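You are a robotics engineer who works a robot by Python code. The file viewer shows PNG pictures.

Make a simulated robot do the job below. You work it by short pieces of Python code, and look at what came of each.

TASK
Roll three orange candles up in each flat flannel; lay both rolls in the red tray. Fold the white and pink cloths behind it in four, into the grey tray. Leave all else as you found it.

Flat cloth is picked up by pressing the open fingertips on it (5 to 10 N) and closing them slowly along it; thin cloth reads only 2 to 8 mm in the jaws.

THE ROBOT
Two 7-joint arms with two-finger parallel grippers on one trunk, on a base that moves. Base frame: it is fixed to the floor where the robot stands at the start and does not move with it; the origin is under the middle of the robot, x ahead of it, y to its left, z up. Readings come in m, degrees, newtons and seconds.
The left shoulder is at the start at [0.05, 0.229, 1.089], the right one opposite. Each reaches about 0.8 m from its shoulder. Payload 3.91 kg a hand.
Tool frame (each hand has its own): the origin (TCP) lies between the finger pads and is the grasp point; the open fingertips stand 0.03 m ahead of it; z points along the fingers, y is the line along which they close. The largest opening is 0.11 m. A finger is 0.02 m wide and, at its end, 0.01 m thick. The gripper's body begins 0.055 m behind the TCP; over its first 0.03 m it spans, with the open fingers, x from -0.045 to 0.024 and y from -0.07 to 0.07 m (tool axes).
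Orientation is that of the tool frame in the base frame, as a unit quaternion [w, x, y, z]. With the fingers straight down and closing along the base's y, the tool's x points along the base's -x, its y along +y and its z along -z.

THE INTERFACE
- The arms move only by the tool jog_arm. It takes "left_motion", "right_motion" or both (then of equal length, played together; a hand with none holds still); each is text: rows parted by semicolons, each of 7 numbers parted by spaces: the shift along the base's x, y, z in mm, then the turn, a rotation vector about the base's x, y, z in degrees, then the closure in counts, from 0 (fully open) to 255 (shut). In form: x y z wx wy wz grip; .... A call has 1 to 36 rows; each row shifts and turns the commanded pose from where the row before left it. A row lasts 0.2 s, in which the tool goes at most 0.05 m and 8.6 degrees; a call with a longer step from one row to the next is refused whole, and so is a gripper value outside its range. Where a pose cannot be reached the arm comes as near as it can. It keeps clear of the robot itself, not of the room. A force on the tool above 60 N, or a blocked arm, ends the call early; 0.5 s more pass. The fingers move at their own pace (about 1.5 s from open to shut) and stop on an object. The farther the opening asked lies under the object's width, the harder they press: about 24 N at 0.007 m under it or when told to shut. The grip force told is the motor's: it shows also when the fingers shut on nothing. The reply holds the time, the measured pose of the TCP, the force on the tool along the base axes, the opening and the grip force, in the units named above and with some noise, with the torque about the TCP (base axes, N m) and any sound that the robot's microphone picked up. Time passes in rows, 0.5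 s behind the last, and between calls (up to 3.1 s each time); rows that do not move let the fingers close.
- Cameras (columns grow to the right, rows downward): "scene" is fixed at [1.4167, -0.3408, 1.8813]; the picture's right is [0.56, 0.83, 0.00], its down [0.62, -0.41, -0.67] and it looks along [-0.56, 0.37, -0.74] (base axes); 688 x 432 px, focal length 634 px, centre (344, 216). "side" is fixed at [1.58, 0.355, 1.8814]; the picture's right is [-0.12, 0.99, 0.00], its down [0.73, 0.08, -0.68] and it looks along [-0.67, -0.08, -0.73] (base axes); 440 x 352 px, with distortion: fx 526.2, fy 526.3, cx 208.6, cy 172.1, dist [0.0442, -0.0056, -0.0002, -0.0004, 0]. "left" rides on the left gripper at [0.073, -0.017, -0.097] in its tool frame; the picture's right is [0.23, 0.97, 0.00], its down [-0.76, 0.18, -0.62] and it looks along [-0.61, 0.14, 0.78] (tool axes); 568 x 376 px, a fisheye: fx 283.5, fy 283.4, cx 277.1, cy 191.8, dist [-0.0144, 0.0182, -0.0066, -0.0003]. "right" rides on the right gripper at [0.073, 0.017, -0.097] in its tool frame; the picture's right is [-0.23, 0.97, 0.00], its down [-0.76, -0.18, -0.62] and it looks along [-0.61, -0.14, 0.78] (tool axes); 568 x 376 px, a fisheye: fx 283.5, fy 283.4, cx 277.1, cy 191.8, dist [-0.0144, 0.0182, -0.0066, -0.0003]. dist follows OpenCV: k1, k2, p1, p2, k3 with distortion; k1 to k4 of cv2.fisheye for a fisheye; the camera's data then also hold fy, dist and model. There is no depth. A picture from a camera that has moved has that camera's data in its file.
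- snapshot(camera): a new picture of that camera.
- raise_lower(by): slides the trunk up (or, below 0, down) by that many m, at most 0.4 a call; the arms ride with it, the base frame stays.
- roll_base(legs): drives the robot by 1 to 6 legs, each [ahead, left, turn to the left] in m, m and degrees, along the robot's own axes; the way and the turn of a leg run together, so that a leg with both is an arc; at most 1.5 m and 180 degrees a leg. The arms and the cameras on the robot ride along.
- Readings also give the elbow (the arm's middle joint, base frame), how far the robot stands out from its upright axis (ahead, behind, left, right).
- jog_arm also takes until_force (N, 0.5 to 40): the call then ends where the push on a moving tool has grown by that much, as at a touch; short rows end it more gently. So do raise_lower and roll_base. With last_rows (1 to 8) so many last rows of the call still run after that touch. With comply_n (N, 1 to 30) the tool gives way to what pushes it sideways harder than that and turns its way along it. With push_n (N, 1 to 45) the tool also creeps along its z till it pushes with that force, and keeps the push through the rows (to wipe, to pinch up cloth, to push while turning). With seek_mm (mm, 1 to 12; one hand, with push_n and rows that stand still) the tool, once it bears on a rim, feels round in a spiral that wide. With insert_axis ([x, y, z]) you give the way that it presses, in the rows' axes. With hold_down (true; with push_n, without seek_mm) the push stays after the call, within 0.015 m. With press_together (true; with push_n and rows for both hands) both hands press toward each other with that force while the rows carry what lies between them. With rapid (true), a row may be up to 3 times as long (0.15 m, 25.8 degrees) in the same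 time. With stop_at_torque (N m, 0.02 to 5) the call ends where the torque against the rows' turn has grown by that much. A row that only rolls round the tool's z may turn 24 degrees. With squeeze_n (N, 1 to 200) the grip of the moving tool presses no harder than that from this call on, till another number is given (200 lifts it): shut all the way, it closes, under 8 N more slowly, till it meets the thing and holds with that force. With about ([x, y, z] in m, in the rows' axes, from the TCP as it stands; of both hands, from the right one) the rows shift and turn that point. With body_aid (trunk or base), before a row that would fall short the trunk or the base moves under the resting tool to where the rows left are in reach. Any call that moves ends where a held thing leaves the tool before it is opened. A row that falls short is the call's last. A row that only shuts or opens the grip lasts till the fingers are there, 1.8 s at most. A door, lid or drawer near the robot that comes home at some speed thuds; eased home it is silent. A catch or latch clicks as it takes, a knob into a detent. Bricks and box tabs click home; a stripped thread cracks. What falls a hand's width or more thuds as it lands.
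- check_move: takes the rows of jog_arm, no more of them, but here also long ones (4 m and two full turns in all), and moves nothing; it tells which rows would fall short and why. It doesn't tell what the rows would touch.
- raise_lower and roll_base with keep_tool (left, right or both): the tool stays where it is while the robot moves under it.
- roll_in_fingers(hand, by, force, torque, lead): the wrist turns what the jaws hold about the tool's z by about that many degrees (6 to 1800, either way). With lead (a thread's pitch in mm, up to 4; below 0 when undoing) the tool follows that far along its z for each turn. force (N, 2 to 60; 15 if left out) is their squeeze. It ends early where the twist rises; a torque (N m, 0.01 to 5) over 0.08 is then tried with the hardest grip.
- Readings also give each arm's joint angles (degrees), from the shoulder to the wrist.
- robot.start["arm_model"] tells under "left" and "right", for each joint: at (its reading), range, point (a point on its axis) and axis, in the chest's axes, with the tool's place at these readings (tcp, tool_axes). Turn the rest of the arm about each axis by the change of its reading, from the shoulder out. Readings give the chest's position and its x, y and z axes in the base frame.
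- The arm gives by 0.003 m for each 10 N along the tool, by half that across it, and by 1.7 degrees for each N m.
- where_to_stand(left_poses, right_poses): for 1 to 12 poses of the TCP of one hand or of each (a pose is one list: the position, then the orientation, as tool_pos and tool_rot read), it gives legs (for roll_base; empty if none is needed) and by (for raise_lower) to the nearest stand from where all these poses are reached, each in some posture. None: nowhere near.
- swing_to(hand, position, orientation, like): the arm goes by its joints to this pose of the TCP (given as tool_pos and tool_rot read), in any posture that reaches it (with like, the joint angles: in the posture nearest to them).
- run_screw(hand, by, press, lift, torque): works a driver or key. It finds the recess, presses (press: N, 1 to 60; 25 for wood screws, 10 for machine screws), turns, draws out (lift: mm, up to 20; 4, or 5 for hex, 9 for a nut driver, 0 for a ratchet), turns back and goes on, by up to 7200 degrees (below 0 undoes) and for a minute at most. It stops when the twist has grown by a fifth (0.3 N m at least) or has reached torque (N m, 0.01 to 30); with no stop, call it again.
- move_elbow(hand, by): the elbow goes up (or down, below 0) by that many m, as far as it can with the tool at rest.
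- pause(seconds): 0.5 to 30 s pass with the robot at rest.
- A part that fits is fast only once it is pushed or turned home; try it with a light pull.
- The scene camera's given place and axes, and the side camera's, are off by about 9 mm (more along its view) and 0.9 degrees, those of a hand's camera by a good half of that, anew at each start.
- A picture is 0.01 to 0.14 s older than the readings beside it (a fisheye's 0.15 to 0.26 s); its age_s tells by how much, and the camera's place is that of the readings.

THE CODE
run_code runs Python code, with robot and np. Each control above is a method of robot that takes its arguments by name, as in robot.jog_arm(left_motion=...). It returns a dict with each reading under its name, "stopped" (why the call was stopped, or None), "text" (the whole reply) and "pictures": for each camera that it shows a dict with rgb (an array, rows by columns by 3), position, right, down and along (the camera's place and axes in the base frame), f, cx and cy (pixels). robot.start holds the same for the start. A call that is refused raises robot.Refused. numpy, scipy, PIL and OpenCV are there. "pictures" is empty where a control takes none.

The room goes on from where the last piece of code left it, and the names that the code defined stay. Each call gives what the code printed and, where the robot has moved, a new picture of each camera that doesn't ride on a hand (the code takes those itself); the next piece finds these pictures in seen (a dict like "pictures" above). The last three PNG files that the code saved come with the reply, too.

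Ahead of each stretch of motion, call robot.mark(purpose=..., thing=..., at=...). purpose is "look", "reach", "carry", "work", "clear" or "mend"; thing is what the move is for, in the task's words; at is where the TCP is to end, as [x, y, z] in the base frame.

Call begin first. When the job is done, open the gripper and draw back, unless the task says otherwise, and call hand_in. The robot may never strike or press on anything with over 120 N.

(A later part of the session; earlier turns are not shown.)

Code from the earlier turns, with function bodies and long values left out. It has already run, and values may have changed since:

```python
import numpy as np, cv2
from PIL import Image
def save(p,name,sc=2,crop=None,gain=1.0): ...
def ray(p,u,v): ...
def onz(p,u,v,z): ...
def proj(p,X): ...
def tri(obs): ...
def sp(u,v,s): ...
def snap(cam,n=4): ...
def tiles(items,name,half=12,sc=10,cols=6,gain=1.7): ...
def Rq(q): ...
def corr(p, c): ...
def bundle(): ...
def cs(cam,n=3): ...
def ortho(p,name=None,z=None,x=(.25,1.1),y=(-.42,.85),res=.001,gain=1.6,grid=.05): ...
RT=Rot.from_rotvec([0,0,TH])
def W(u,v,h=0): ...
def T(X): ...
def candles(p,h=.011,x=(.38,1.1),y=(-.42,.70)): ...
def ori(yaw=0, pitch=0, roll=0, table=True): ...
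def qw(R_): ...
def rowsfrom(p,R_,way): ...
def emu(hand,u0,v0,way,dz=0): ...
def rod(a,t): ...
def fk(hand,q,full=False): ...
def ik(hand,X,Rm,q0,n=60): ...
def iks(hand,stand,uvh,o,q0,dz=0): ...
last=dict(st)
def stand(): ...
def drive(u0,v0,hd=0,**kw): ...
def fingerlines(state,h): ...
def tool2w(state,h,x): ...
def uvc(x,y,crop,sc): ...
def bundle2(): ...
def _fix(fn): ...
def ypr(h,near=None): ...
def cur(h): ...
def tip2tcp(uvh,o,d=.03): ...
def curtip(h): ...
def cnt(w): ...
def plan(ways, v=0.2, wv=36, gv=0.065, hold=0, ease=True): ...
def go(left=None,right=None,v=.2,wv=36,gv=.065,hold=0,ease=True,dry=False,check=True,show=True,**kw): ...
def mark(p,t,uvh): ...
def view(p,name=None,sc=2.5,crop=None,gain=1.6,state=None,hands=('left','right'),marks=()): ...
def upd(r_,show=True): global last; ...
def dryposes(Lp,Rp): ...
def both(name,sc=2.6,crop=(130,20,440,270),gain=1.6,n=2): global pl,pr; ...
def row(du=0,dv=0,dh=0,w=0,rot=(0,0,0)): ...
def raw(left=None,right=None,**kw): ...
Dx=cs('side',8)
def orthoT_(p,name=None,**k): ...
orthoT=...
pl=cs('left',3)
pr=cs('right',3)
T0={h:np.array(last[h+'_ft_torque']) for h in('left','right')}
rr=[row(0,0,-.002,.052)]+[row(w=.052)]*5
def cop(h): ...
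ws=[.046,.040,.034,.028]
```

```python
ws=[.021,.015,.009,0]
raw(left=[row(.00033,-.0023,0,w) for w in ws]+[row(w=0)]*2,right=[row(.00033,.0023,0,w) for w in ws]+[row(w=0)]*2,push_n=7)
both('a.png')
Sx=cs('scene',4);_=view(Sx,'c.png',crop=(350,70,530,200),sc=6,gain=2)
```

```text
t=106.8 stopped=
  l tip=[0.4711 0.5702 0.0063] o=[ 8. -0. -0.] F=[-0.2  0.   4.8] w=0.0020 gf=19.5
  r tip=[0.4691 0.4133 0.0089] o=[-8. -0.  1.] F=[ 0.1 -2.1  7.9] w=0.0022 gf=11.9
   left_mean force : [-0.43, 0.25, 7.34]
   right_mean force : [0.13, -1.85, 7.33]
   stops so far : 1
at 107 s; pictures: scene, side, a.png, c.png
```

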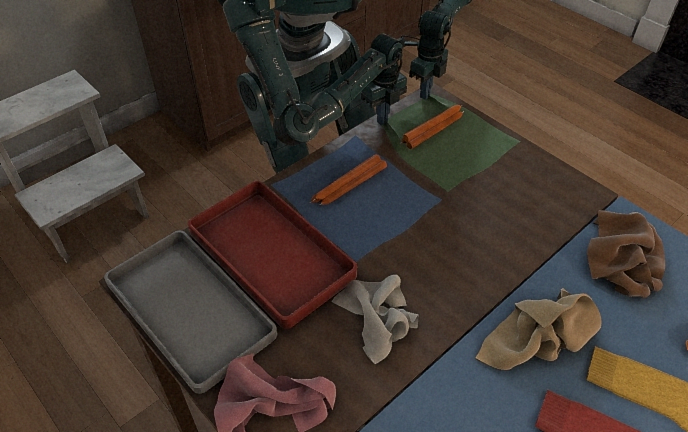

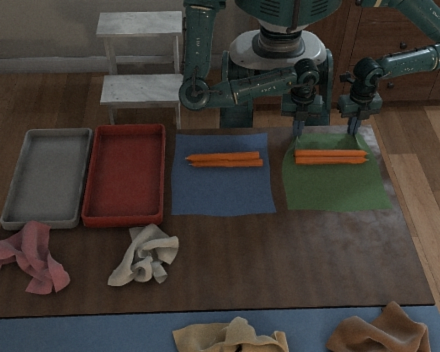

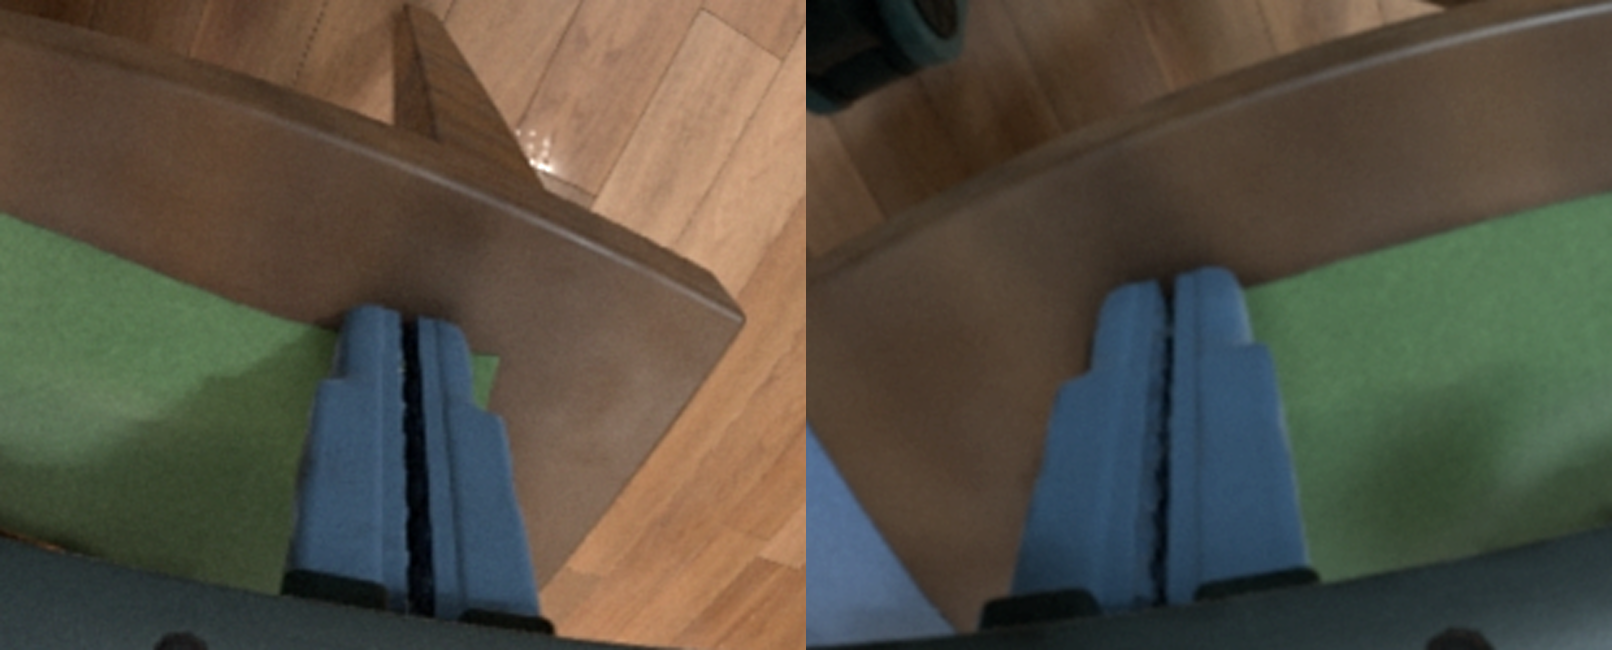

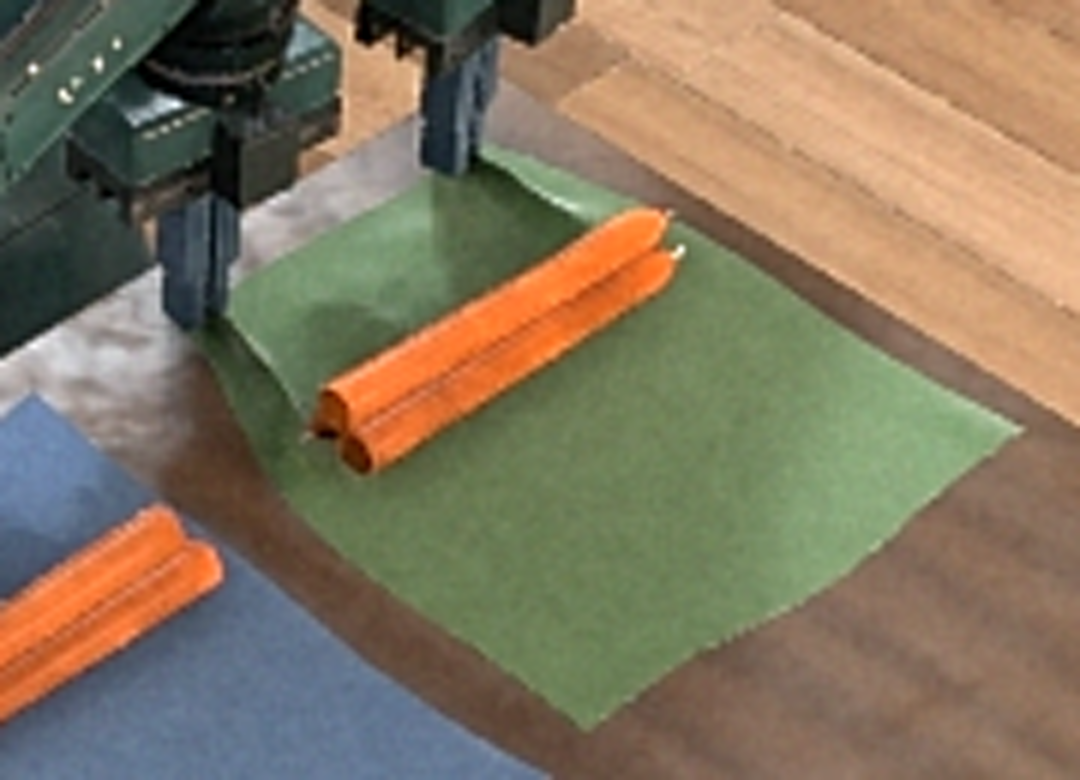

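```python
OFF={'left':.005,'right':.0075}
def sym(pts,vl,vr,w=None,yl=0,yr=0):
    return dict(left=[((u,vl,h+OFF['left']),(yl,p,0),w) for u,h,p in pts],right=[((u,vr,h+OFF['right']),(yr,p,0),w) for u,h,p in pts])
mark('work','green flannel',(.56,.49,.075))
go(**sym([(.481,.02,0),(.512,.052,9),(.556,.07,20)],.570,.413),v=.07,wv=25)
def look(crop=(350,70,530,200),cropD=(255,95,425,225),hands=True,gain=2):
    global Sx,Dx
    Sx=cs('scene',4);Dx=cs('side',4)
    a=view(Sx,crop=crop,sc=5,gain=gain);b=view(Dx,crop=cropD,sc=5,gain=gain)
    H=max(len(a),len(b)); pad=lambda x:np.pad(x,((0,H-len(x)),(0,0),(0,0)))
    Image.fromarray(np.hstack([pad(a),pad(b)])).save('a.png')
    if hands: both('b.png',sc=1.6,crop=(20,0,548,300))
look()
```

```text
t=109.2 stopped=
  l tip=[0.5565 0.569  0.0728] o=[ 0. 20.  0.] F=[-0.4  0.4  0. ] w=0.0020 gf=19.0
  r tip=[0.5567 0.4129 0.0753] o=[ 0. 20.  0.] F=[-0.5 -0.1  0. ] w=0.0021 gf=12.2
   stops so far : 1
at 109 s; pictures: scene, side, a.png, b.png
```

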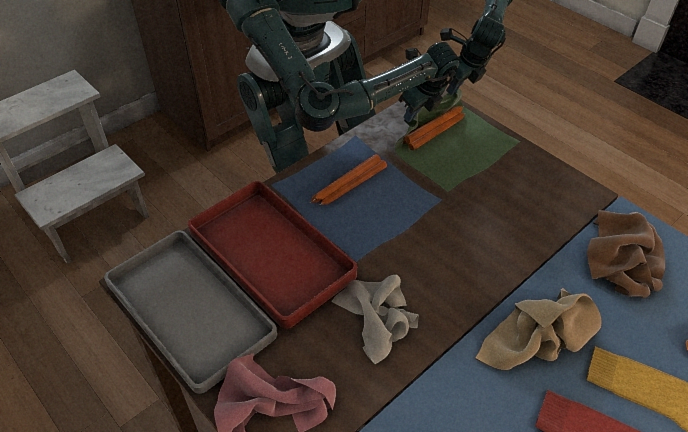

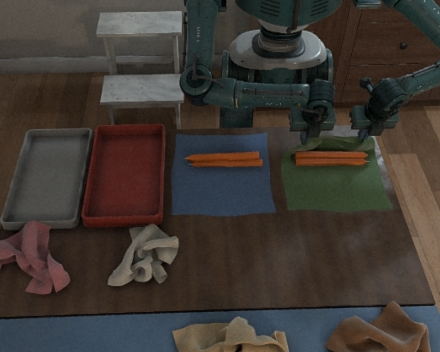

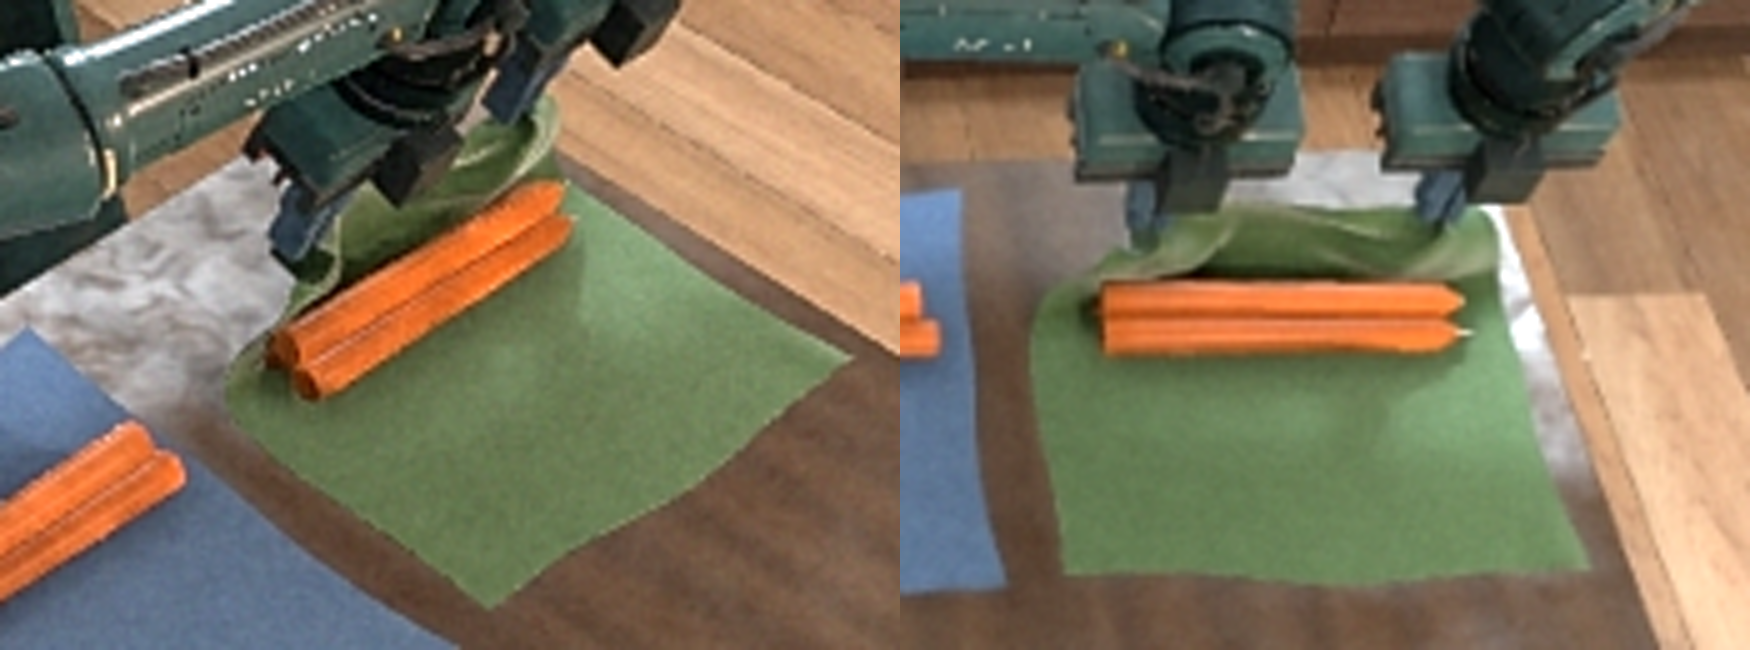

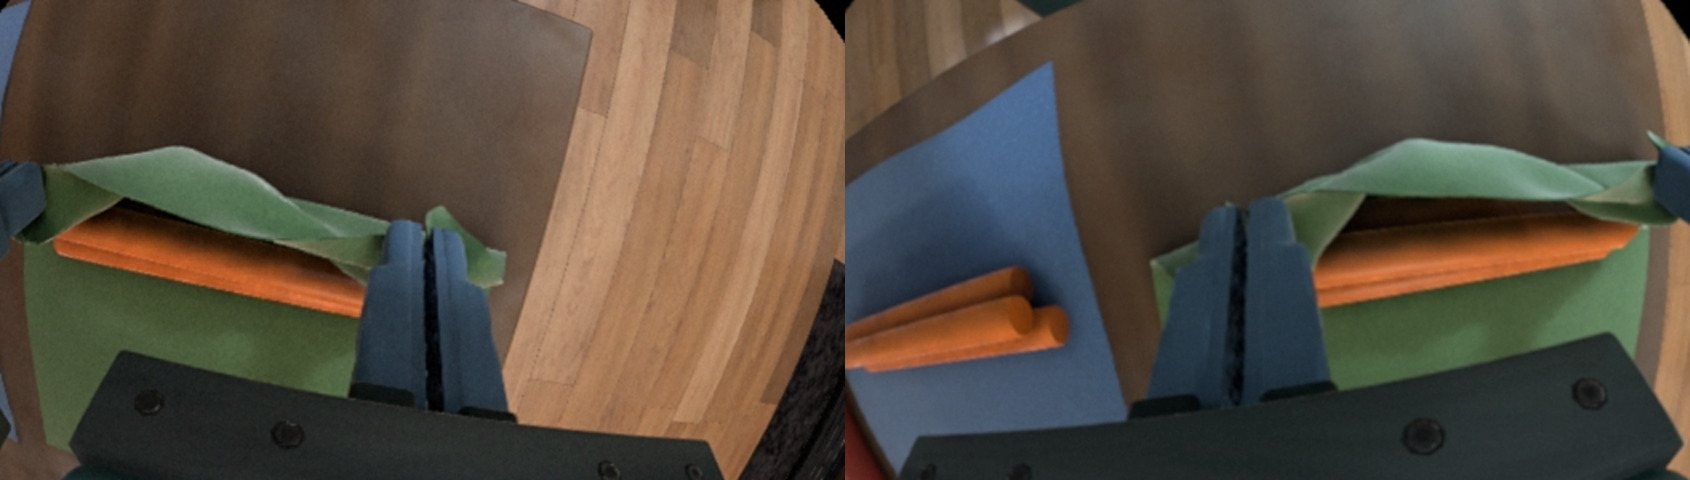

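```python
mark('work','green flannel',(.607,.49,.045))
go(**sym([(.584,.068,30),(.606,.05,38)],.574,.408),v=.05,wv=25)
look()
```

```text
t=111.2 stopped=
  l tip=[0.6061 0.5739 0.0549] o=[-0. 38. -0.] F=[-0.1 -2.7 -0.4] w=0.0020 gf=19.2
  r tip=[0.605  0.4087 0.0571] o=[-0. 38. -0.] F=[-1.   2.9  0.1] w=0.0021 gf=12.1
   stops so far : 1
at 111 s; pictures: scene, side, a.png, b.png
```

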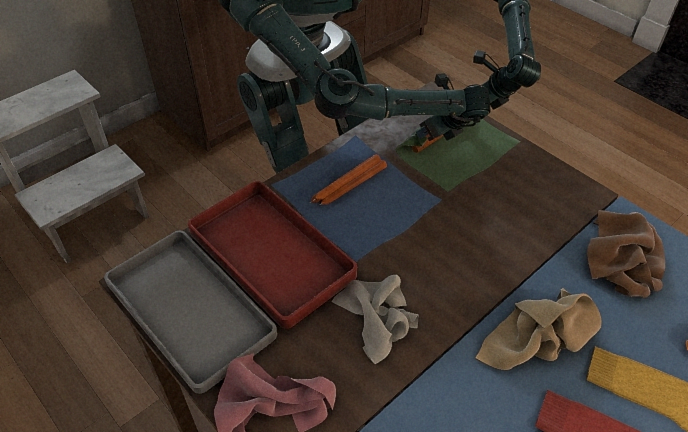

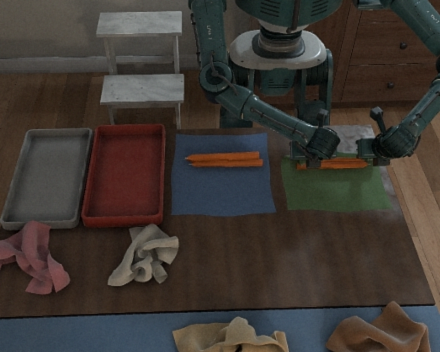

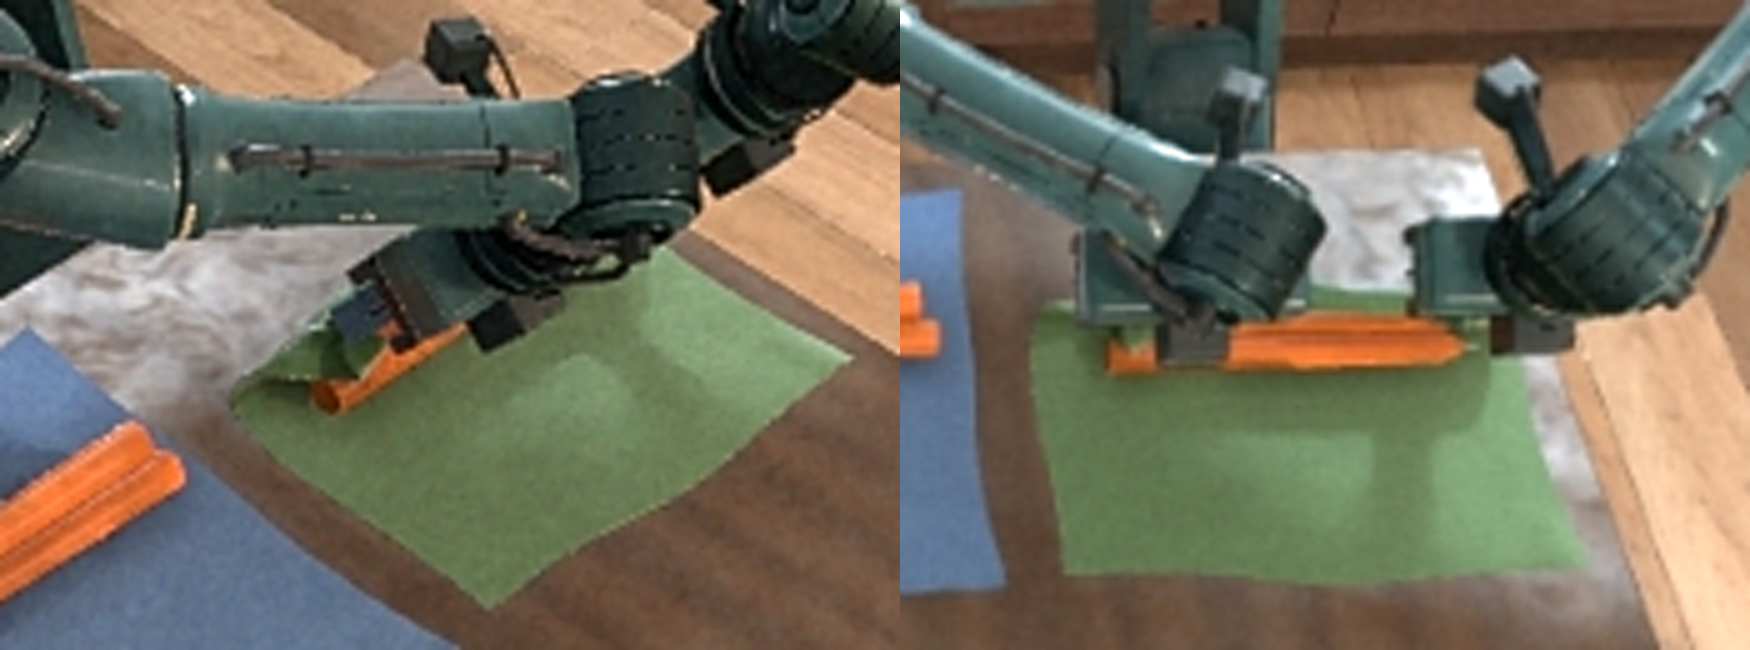

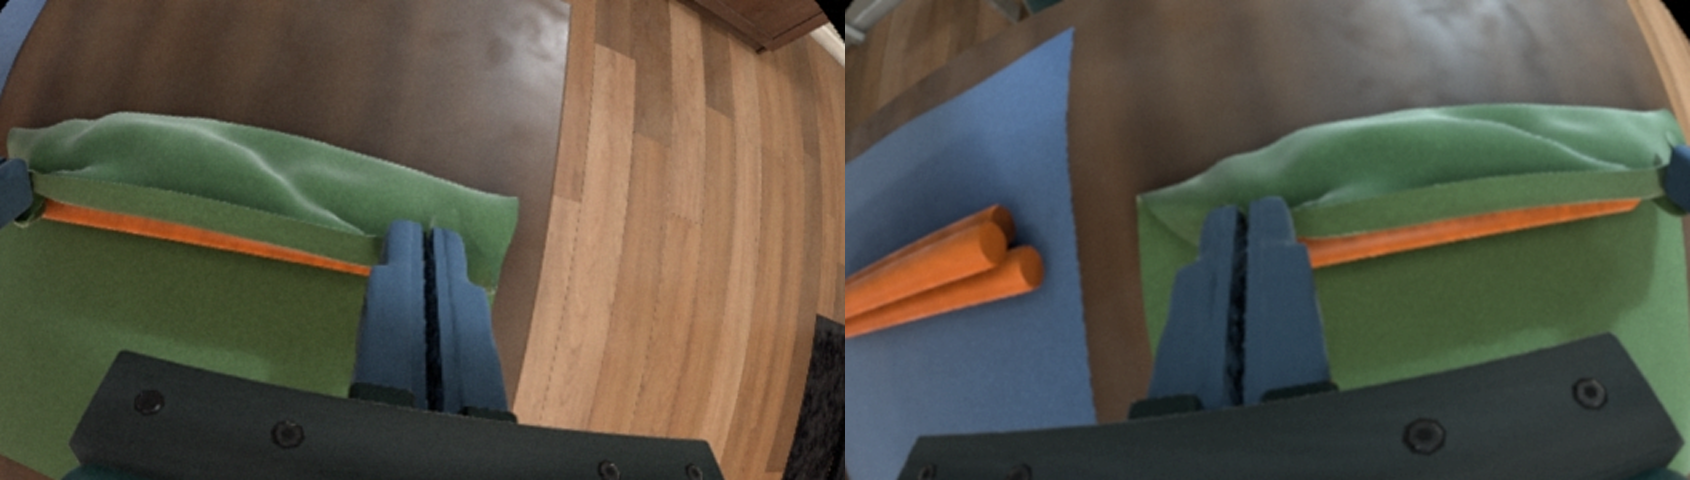

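```python
Sx=cs('scene',8);Dx=cs('side',8)
def quad(name,x=(.50,.70),y=(.32,.66),h=.011,res=.0004):
    n=int((x[1]-x[0])/res);m=int((y[1]-y[0])/res)
    ims=[orthoT(p,h=h+o,x=x,y=y,res=res,grid=.02,gain=g)[:n,:m] for p,o,g in((Dx,0,2),(Sx,0,2),(pl,.005,1.6),(pr,.0075,1.6))]
    Image.fromarray(np.vstack([np.hstack(ims[:2]),np.hstack(ims[2:])])).save(name)
quad('a.png')
_=view(Sx,'b.png',crop=(385,110,465,170),sc=16,gain=2.4,marks=[W(u,.39,.011) for u in(.567,.587,.607)])
```

```text
at 111 s; pictures: a.png, b.png
```

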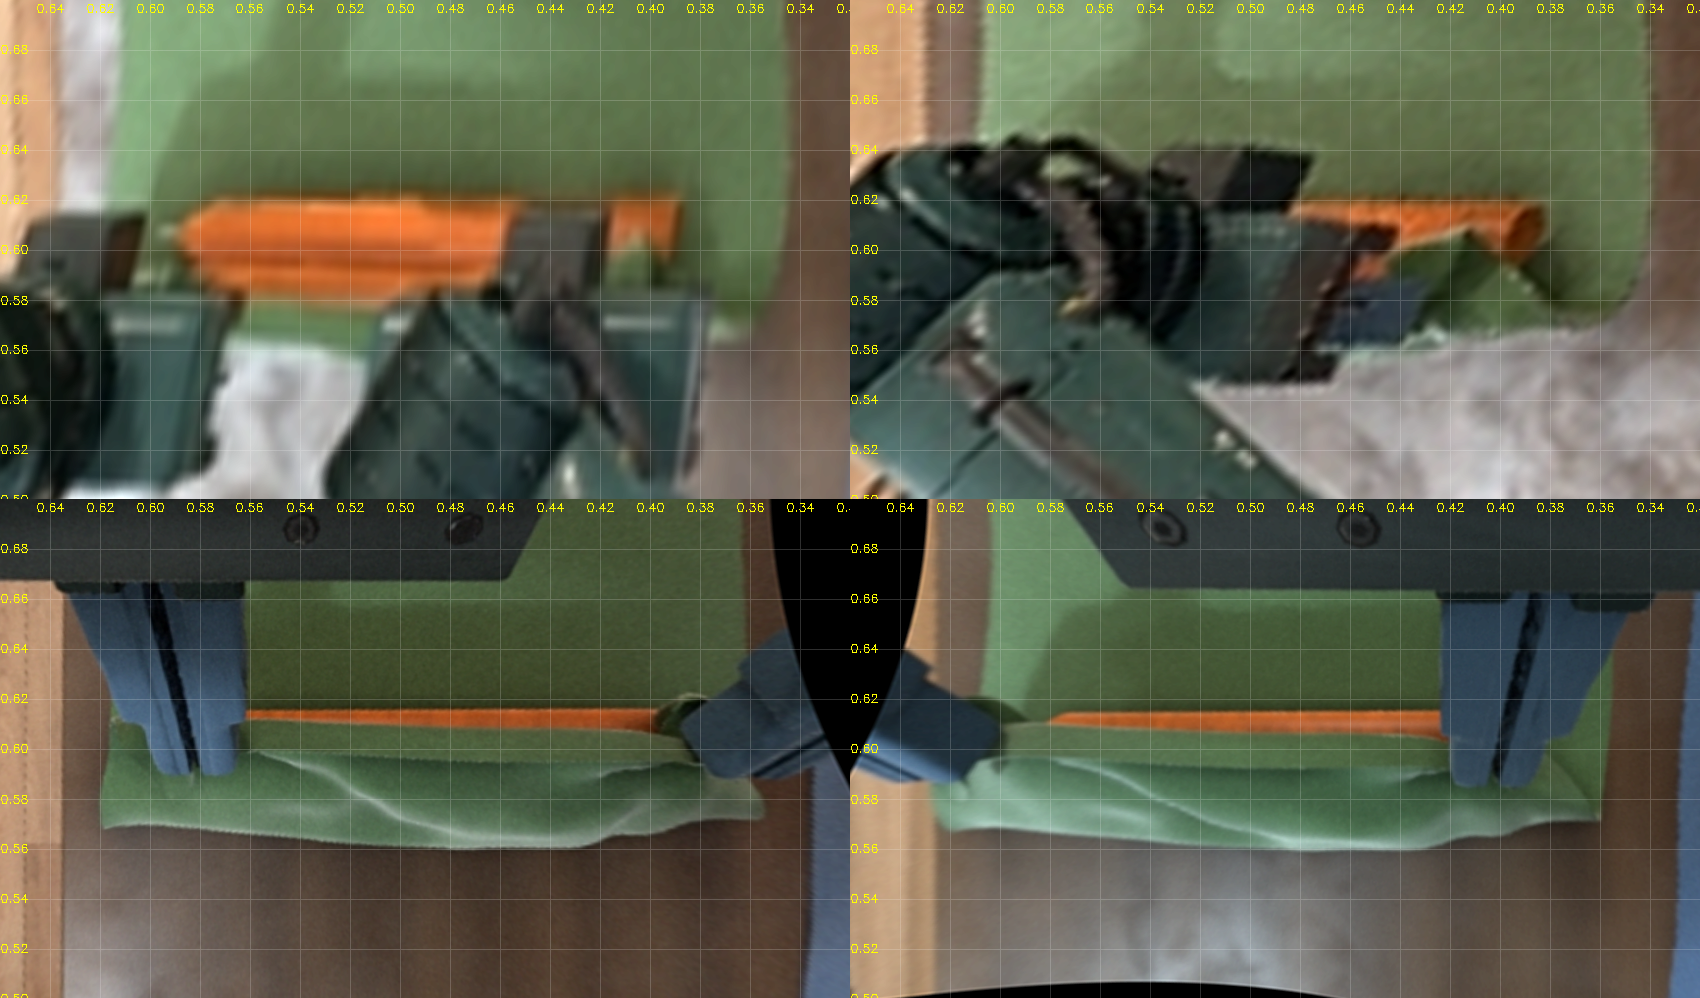

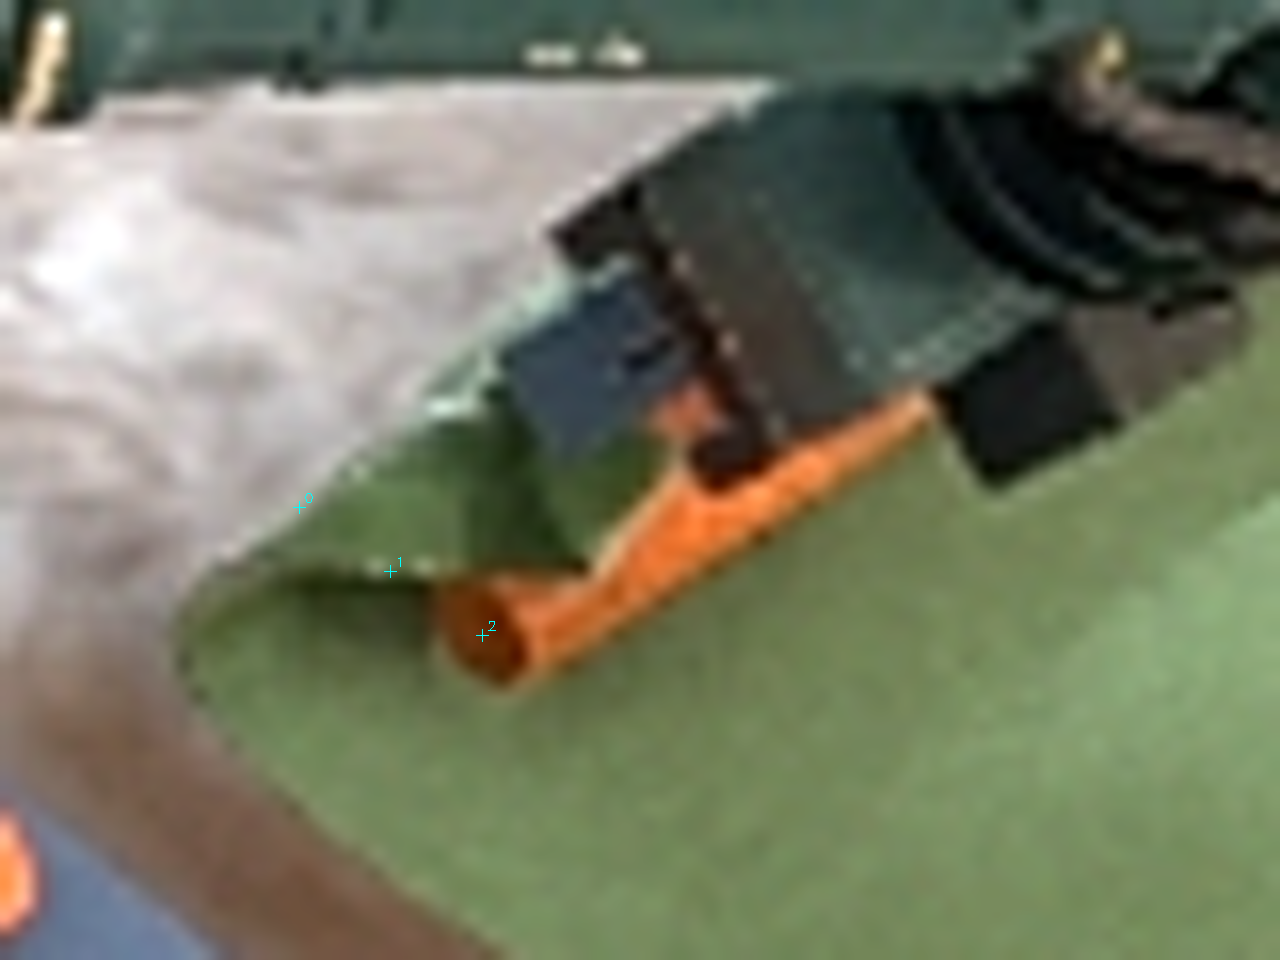

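```python
mark('work','green flannel',(.624,.49,.03))
go(**sym([(.619,.042,38),(.626,.029,38)],.572,.410),v=.035,wv=25)
look(crop=(370,90,520,200),cropD=(270,115,410,225))
pl=cs('left',4);pr=cs('right',4);quad('c.png')
```

```text
t=112.8 stopped=
  l tip=[0.6256 0.5722 0.0334] o=[ 0. 38. -0.] F=[ 0.  -0.9 -0.2] w=0.0020 gf=18.7
  r tip=[0.6268 0.4095 0.036 ] o=[ 0. 38. -0.] F=[-0.9  1.1  0.6] w=0.0021 gf=11.9
   stops so far : 1
at 113 s; pictures: scene, side, a.png, b.png, c.png
```

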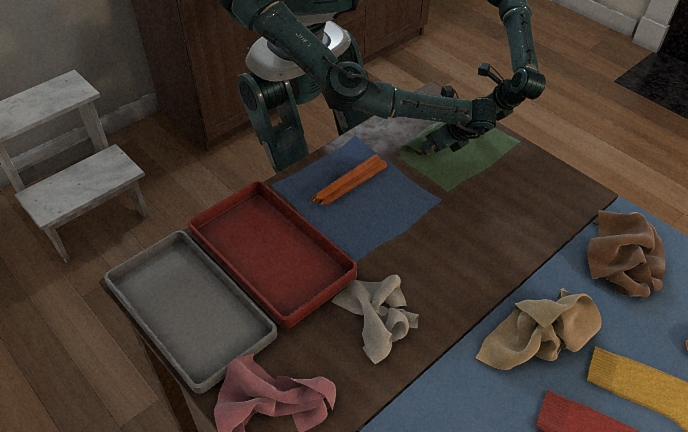

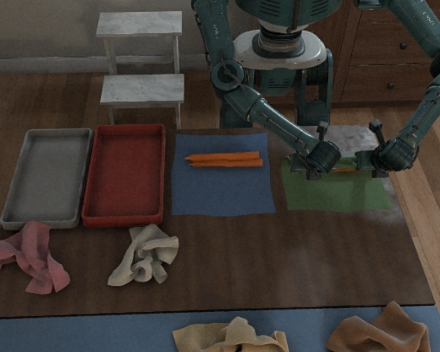

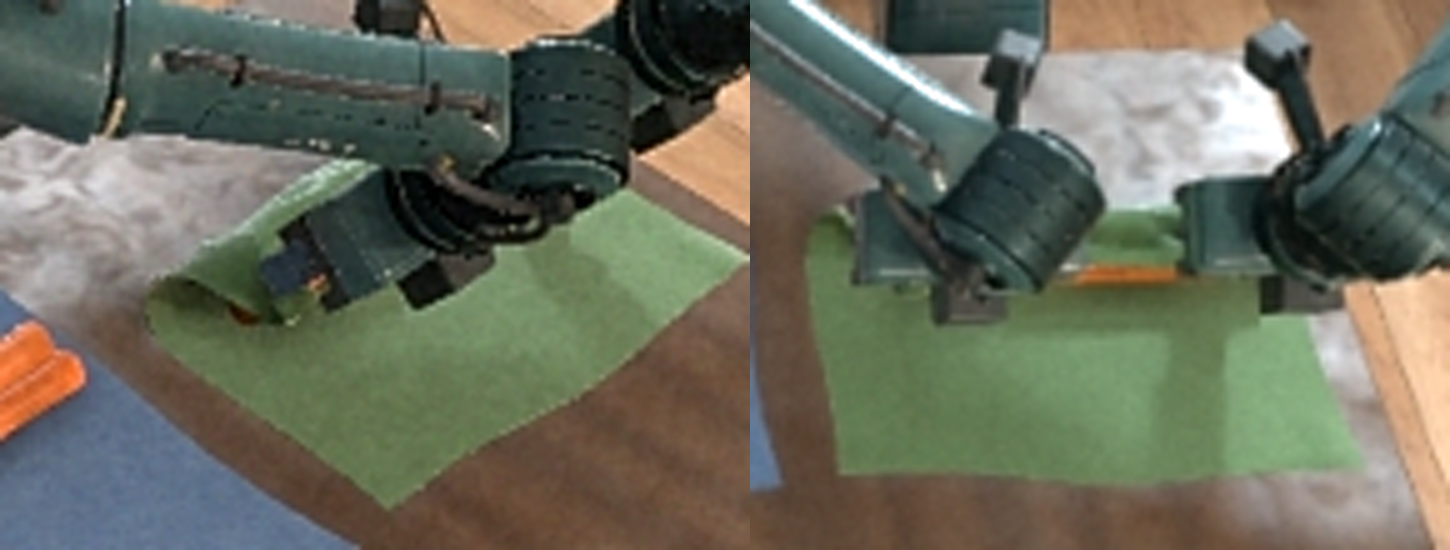

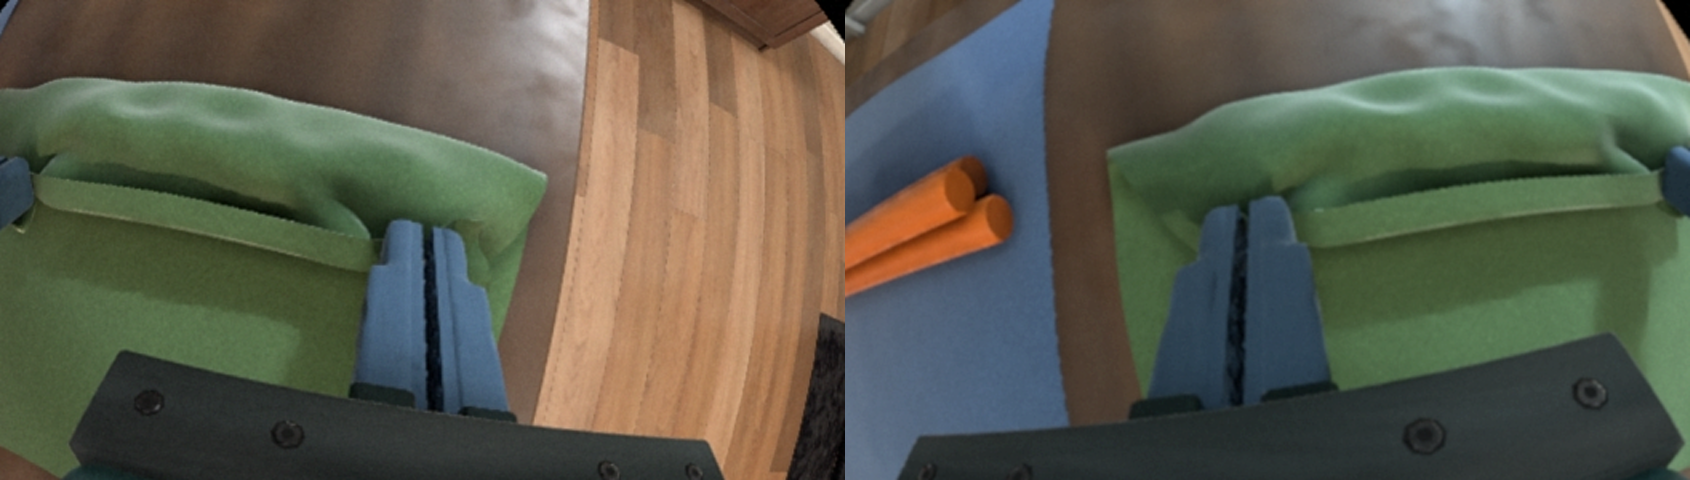

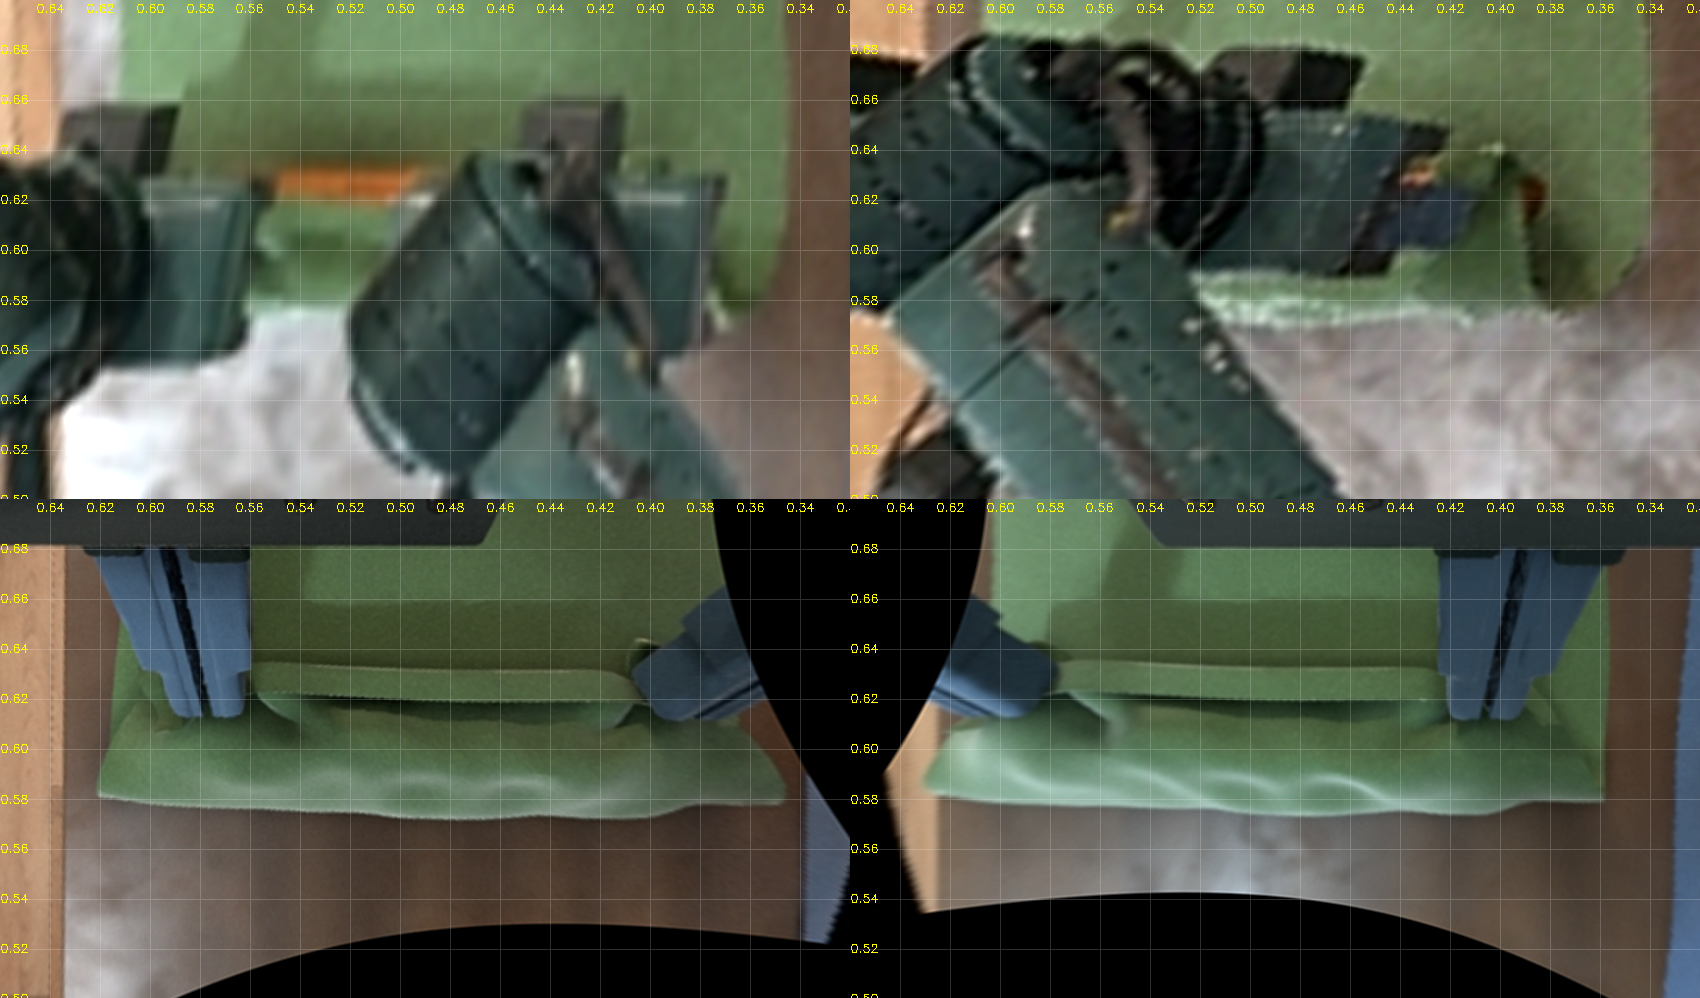

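```python
mark('work','green flannel',(.63,.49,.05))
go(left=[((.627,.594,.033),None,.05),((.634,.594,.058),(0,25),None)],right=[((.628,.388,.0355),None,.05),((.634,.388,.06),(0,25),None)],v=.05,gv=.05,wv=25)
look(crop=(370,90,520,200),cropD=(270,115,410,225))
pl=cs('left',4);pr=cs('right',4);quad('c.png')
```

```text
t=115.1 stopped=
  l tip=[0.6343 0.5944 0.0584] o=[-0. 25.  0.] F=[ 0.   0.2 -0.4] w=0.0489 gf=0.0
  r tip=[0.6333 0.3881 0.0607] o=[-0. 25.  0.] F=[-0.5 -0.1  0. ] w=0.0484 gf=0.2
   stops so far : 1
at 115 s; pictures: scene, side, a.png, b.png, c.png
```

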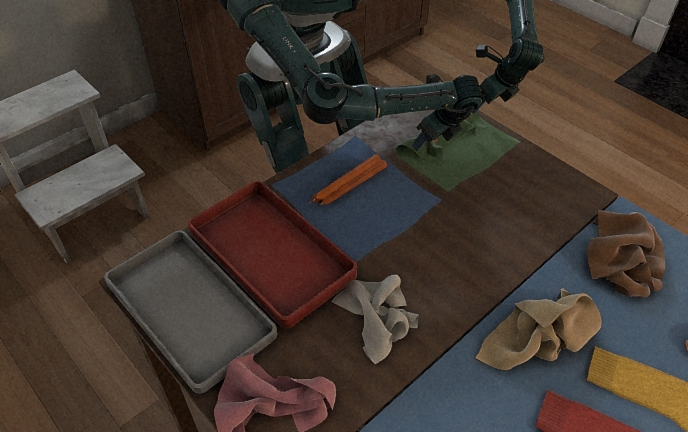

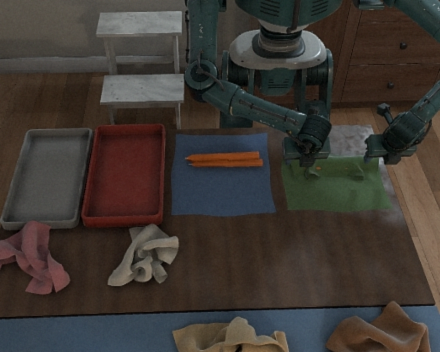

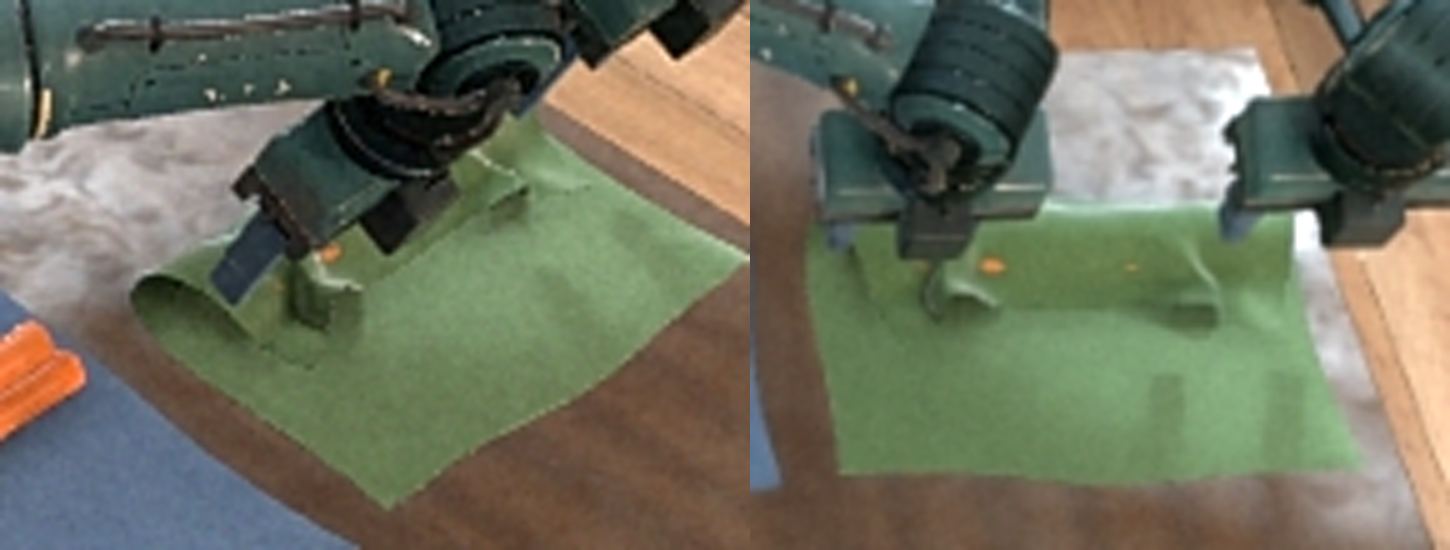

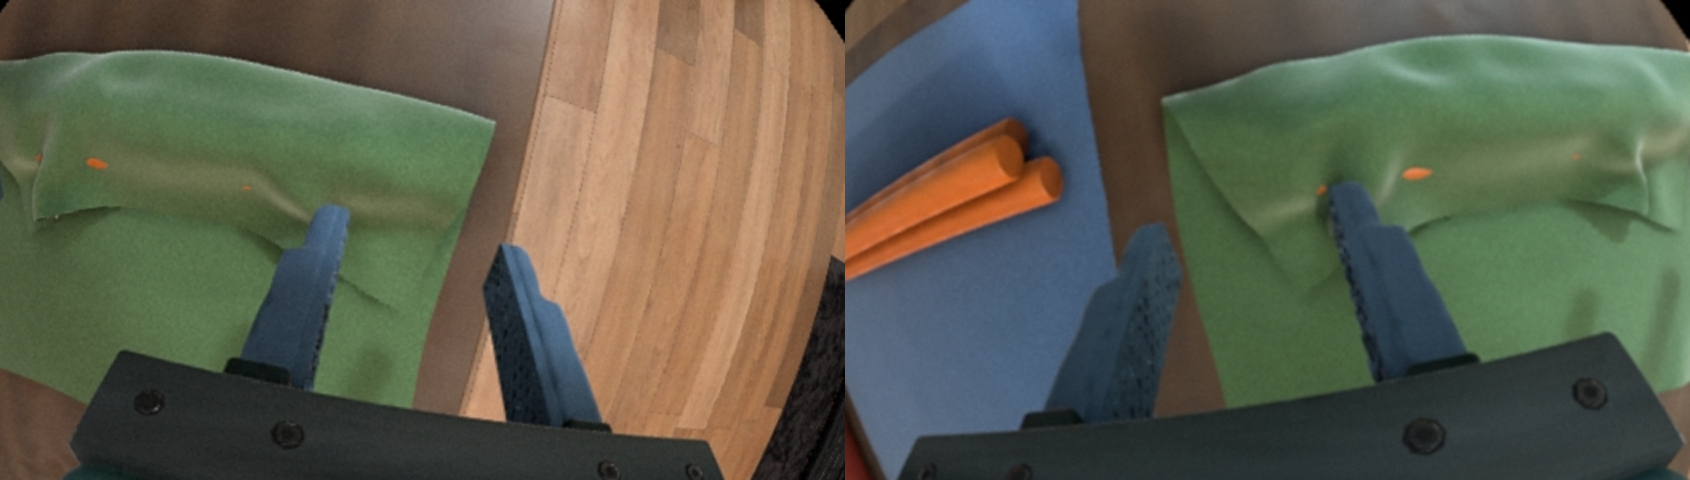

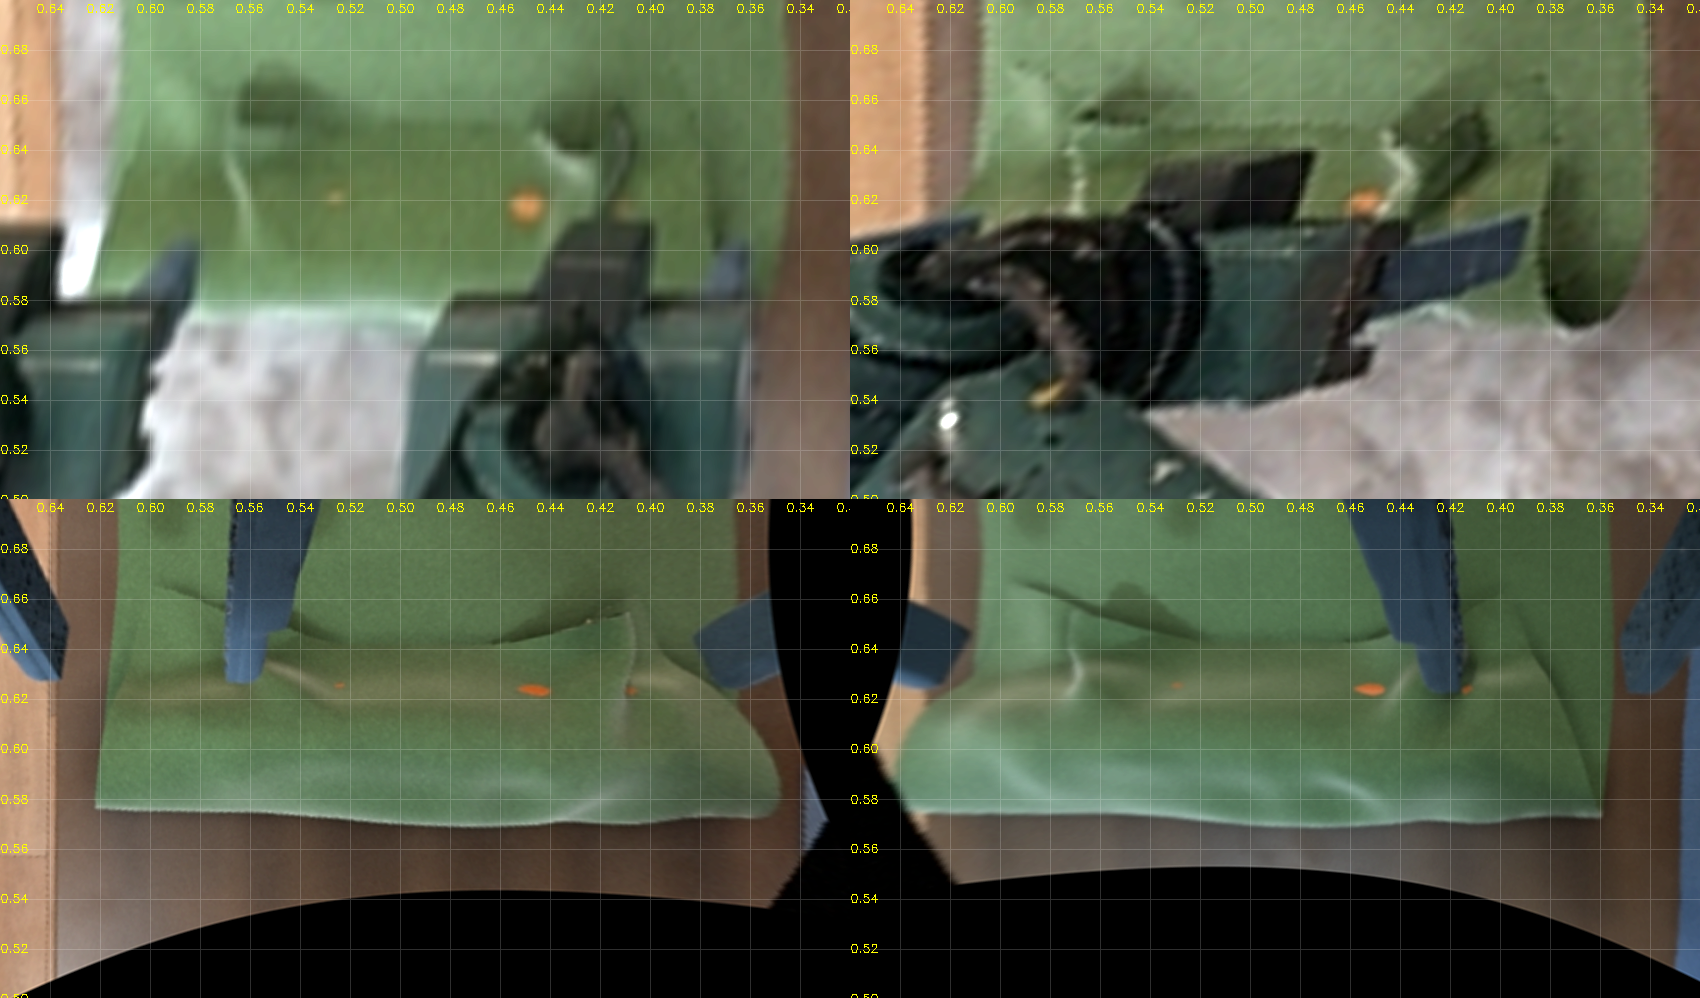

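```python
mark('work','green flannel',(.586,.487,.022))
go(left=[((.60,.565,.055),(0,6,0),.025),((.586,.557,.042),(0,0,0),.021)],right=[((.60,.41,.0575),(0,6,.5),.025),((.586,.417,.0445),(0,0,.8),.021)],v=.08,wv=30,show=False)
rr=[row(0,0,-.004,.021),row(0,0,-.003,.021)]+[row(w=.021)]*5
raw(left=rr,right=rr,push_n=4)
look(crop=(370,90,520,200),cropD=(270,115,410,225))
```

```text
t=118.8 stopped=
  l tip=[0.586  0.5565 0.0257] o=[-0.  0.  0.] F=[0.  0.  1.1] w=0.0214 gf=0.1
  r tip=[0.5859 0.4167 0.0266] o=[-0.  0.  1.] F=[-0.3  0.   1.2] w=0.0202 gf=0.1
   left_mean force : [-0.09, 0.17, 0.36]
   right_mean force : [-0.3, -0.05, 0.31]
   stops so far : 1
at 119 s; pictures: scene, side, a.png, b.png
```

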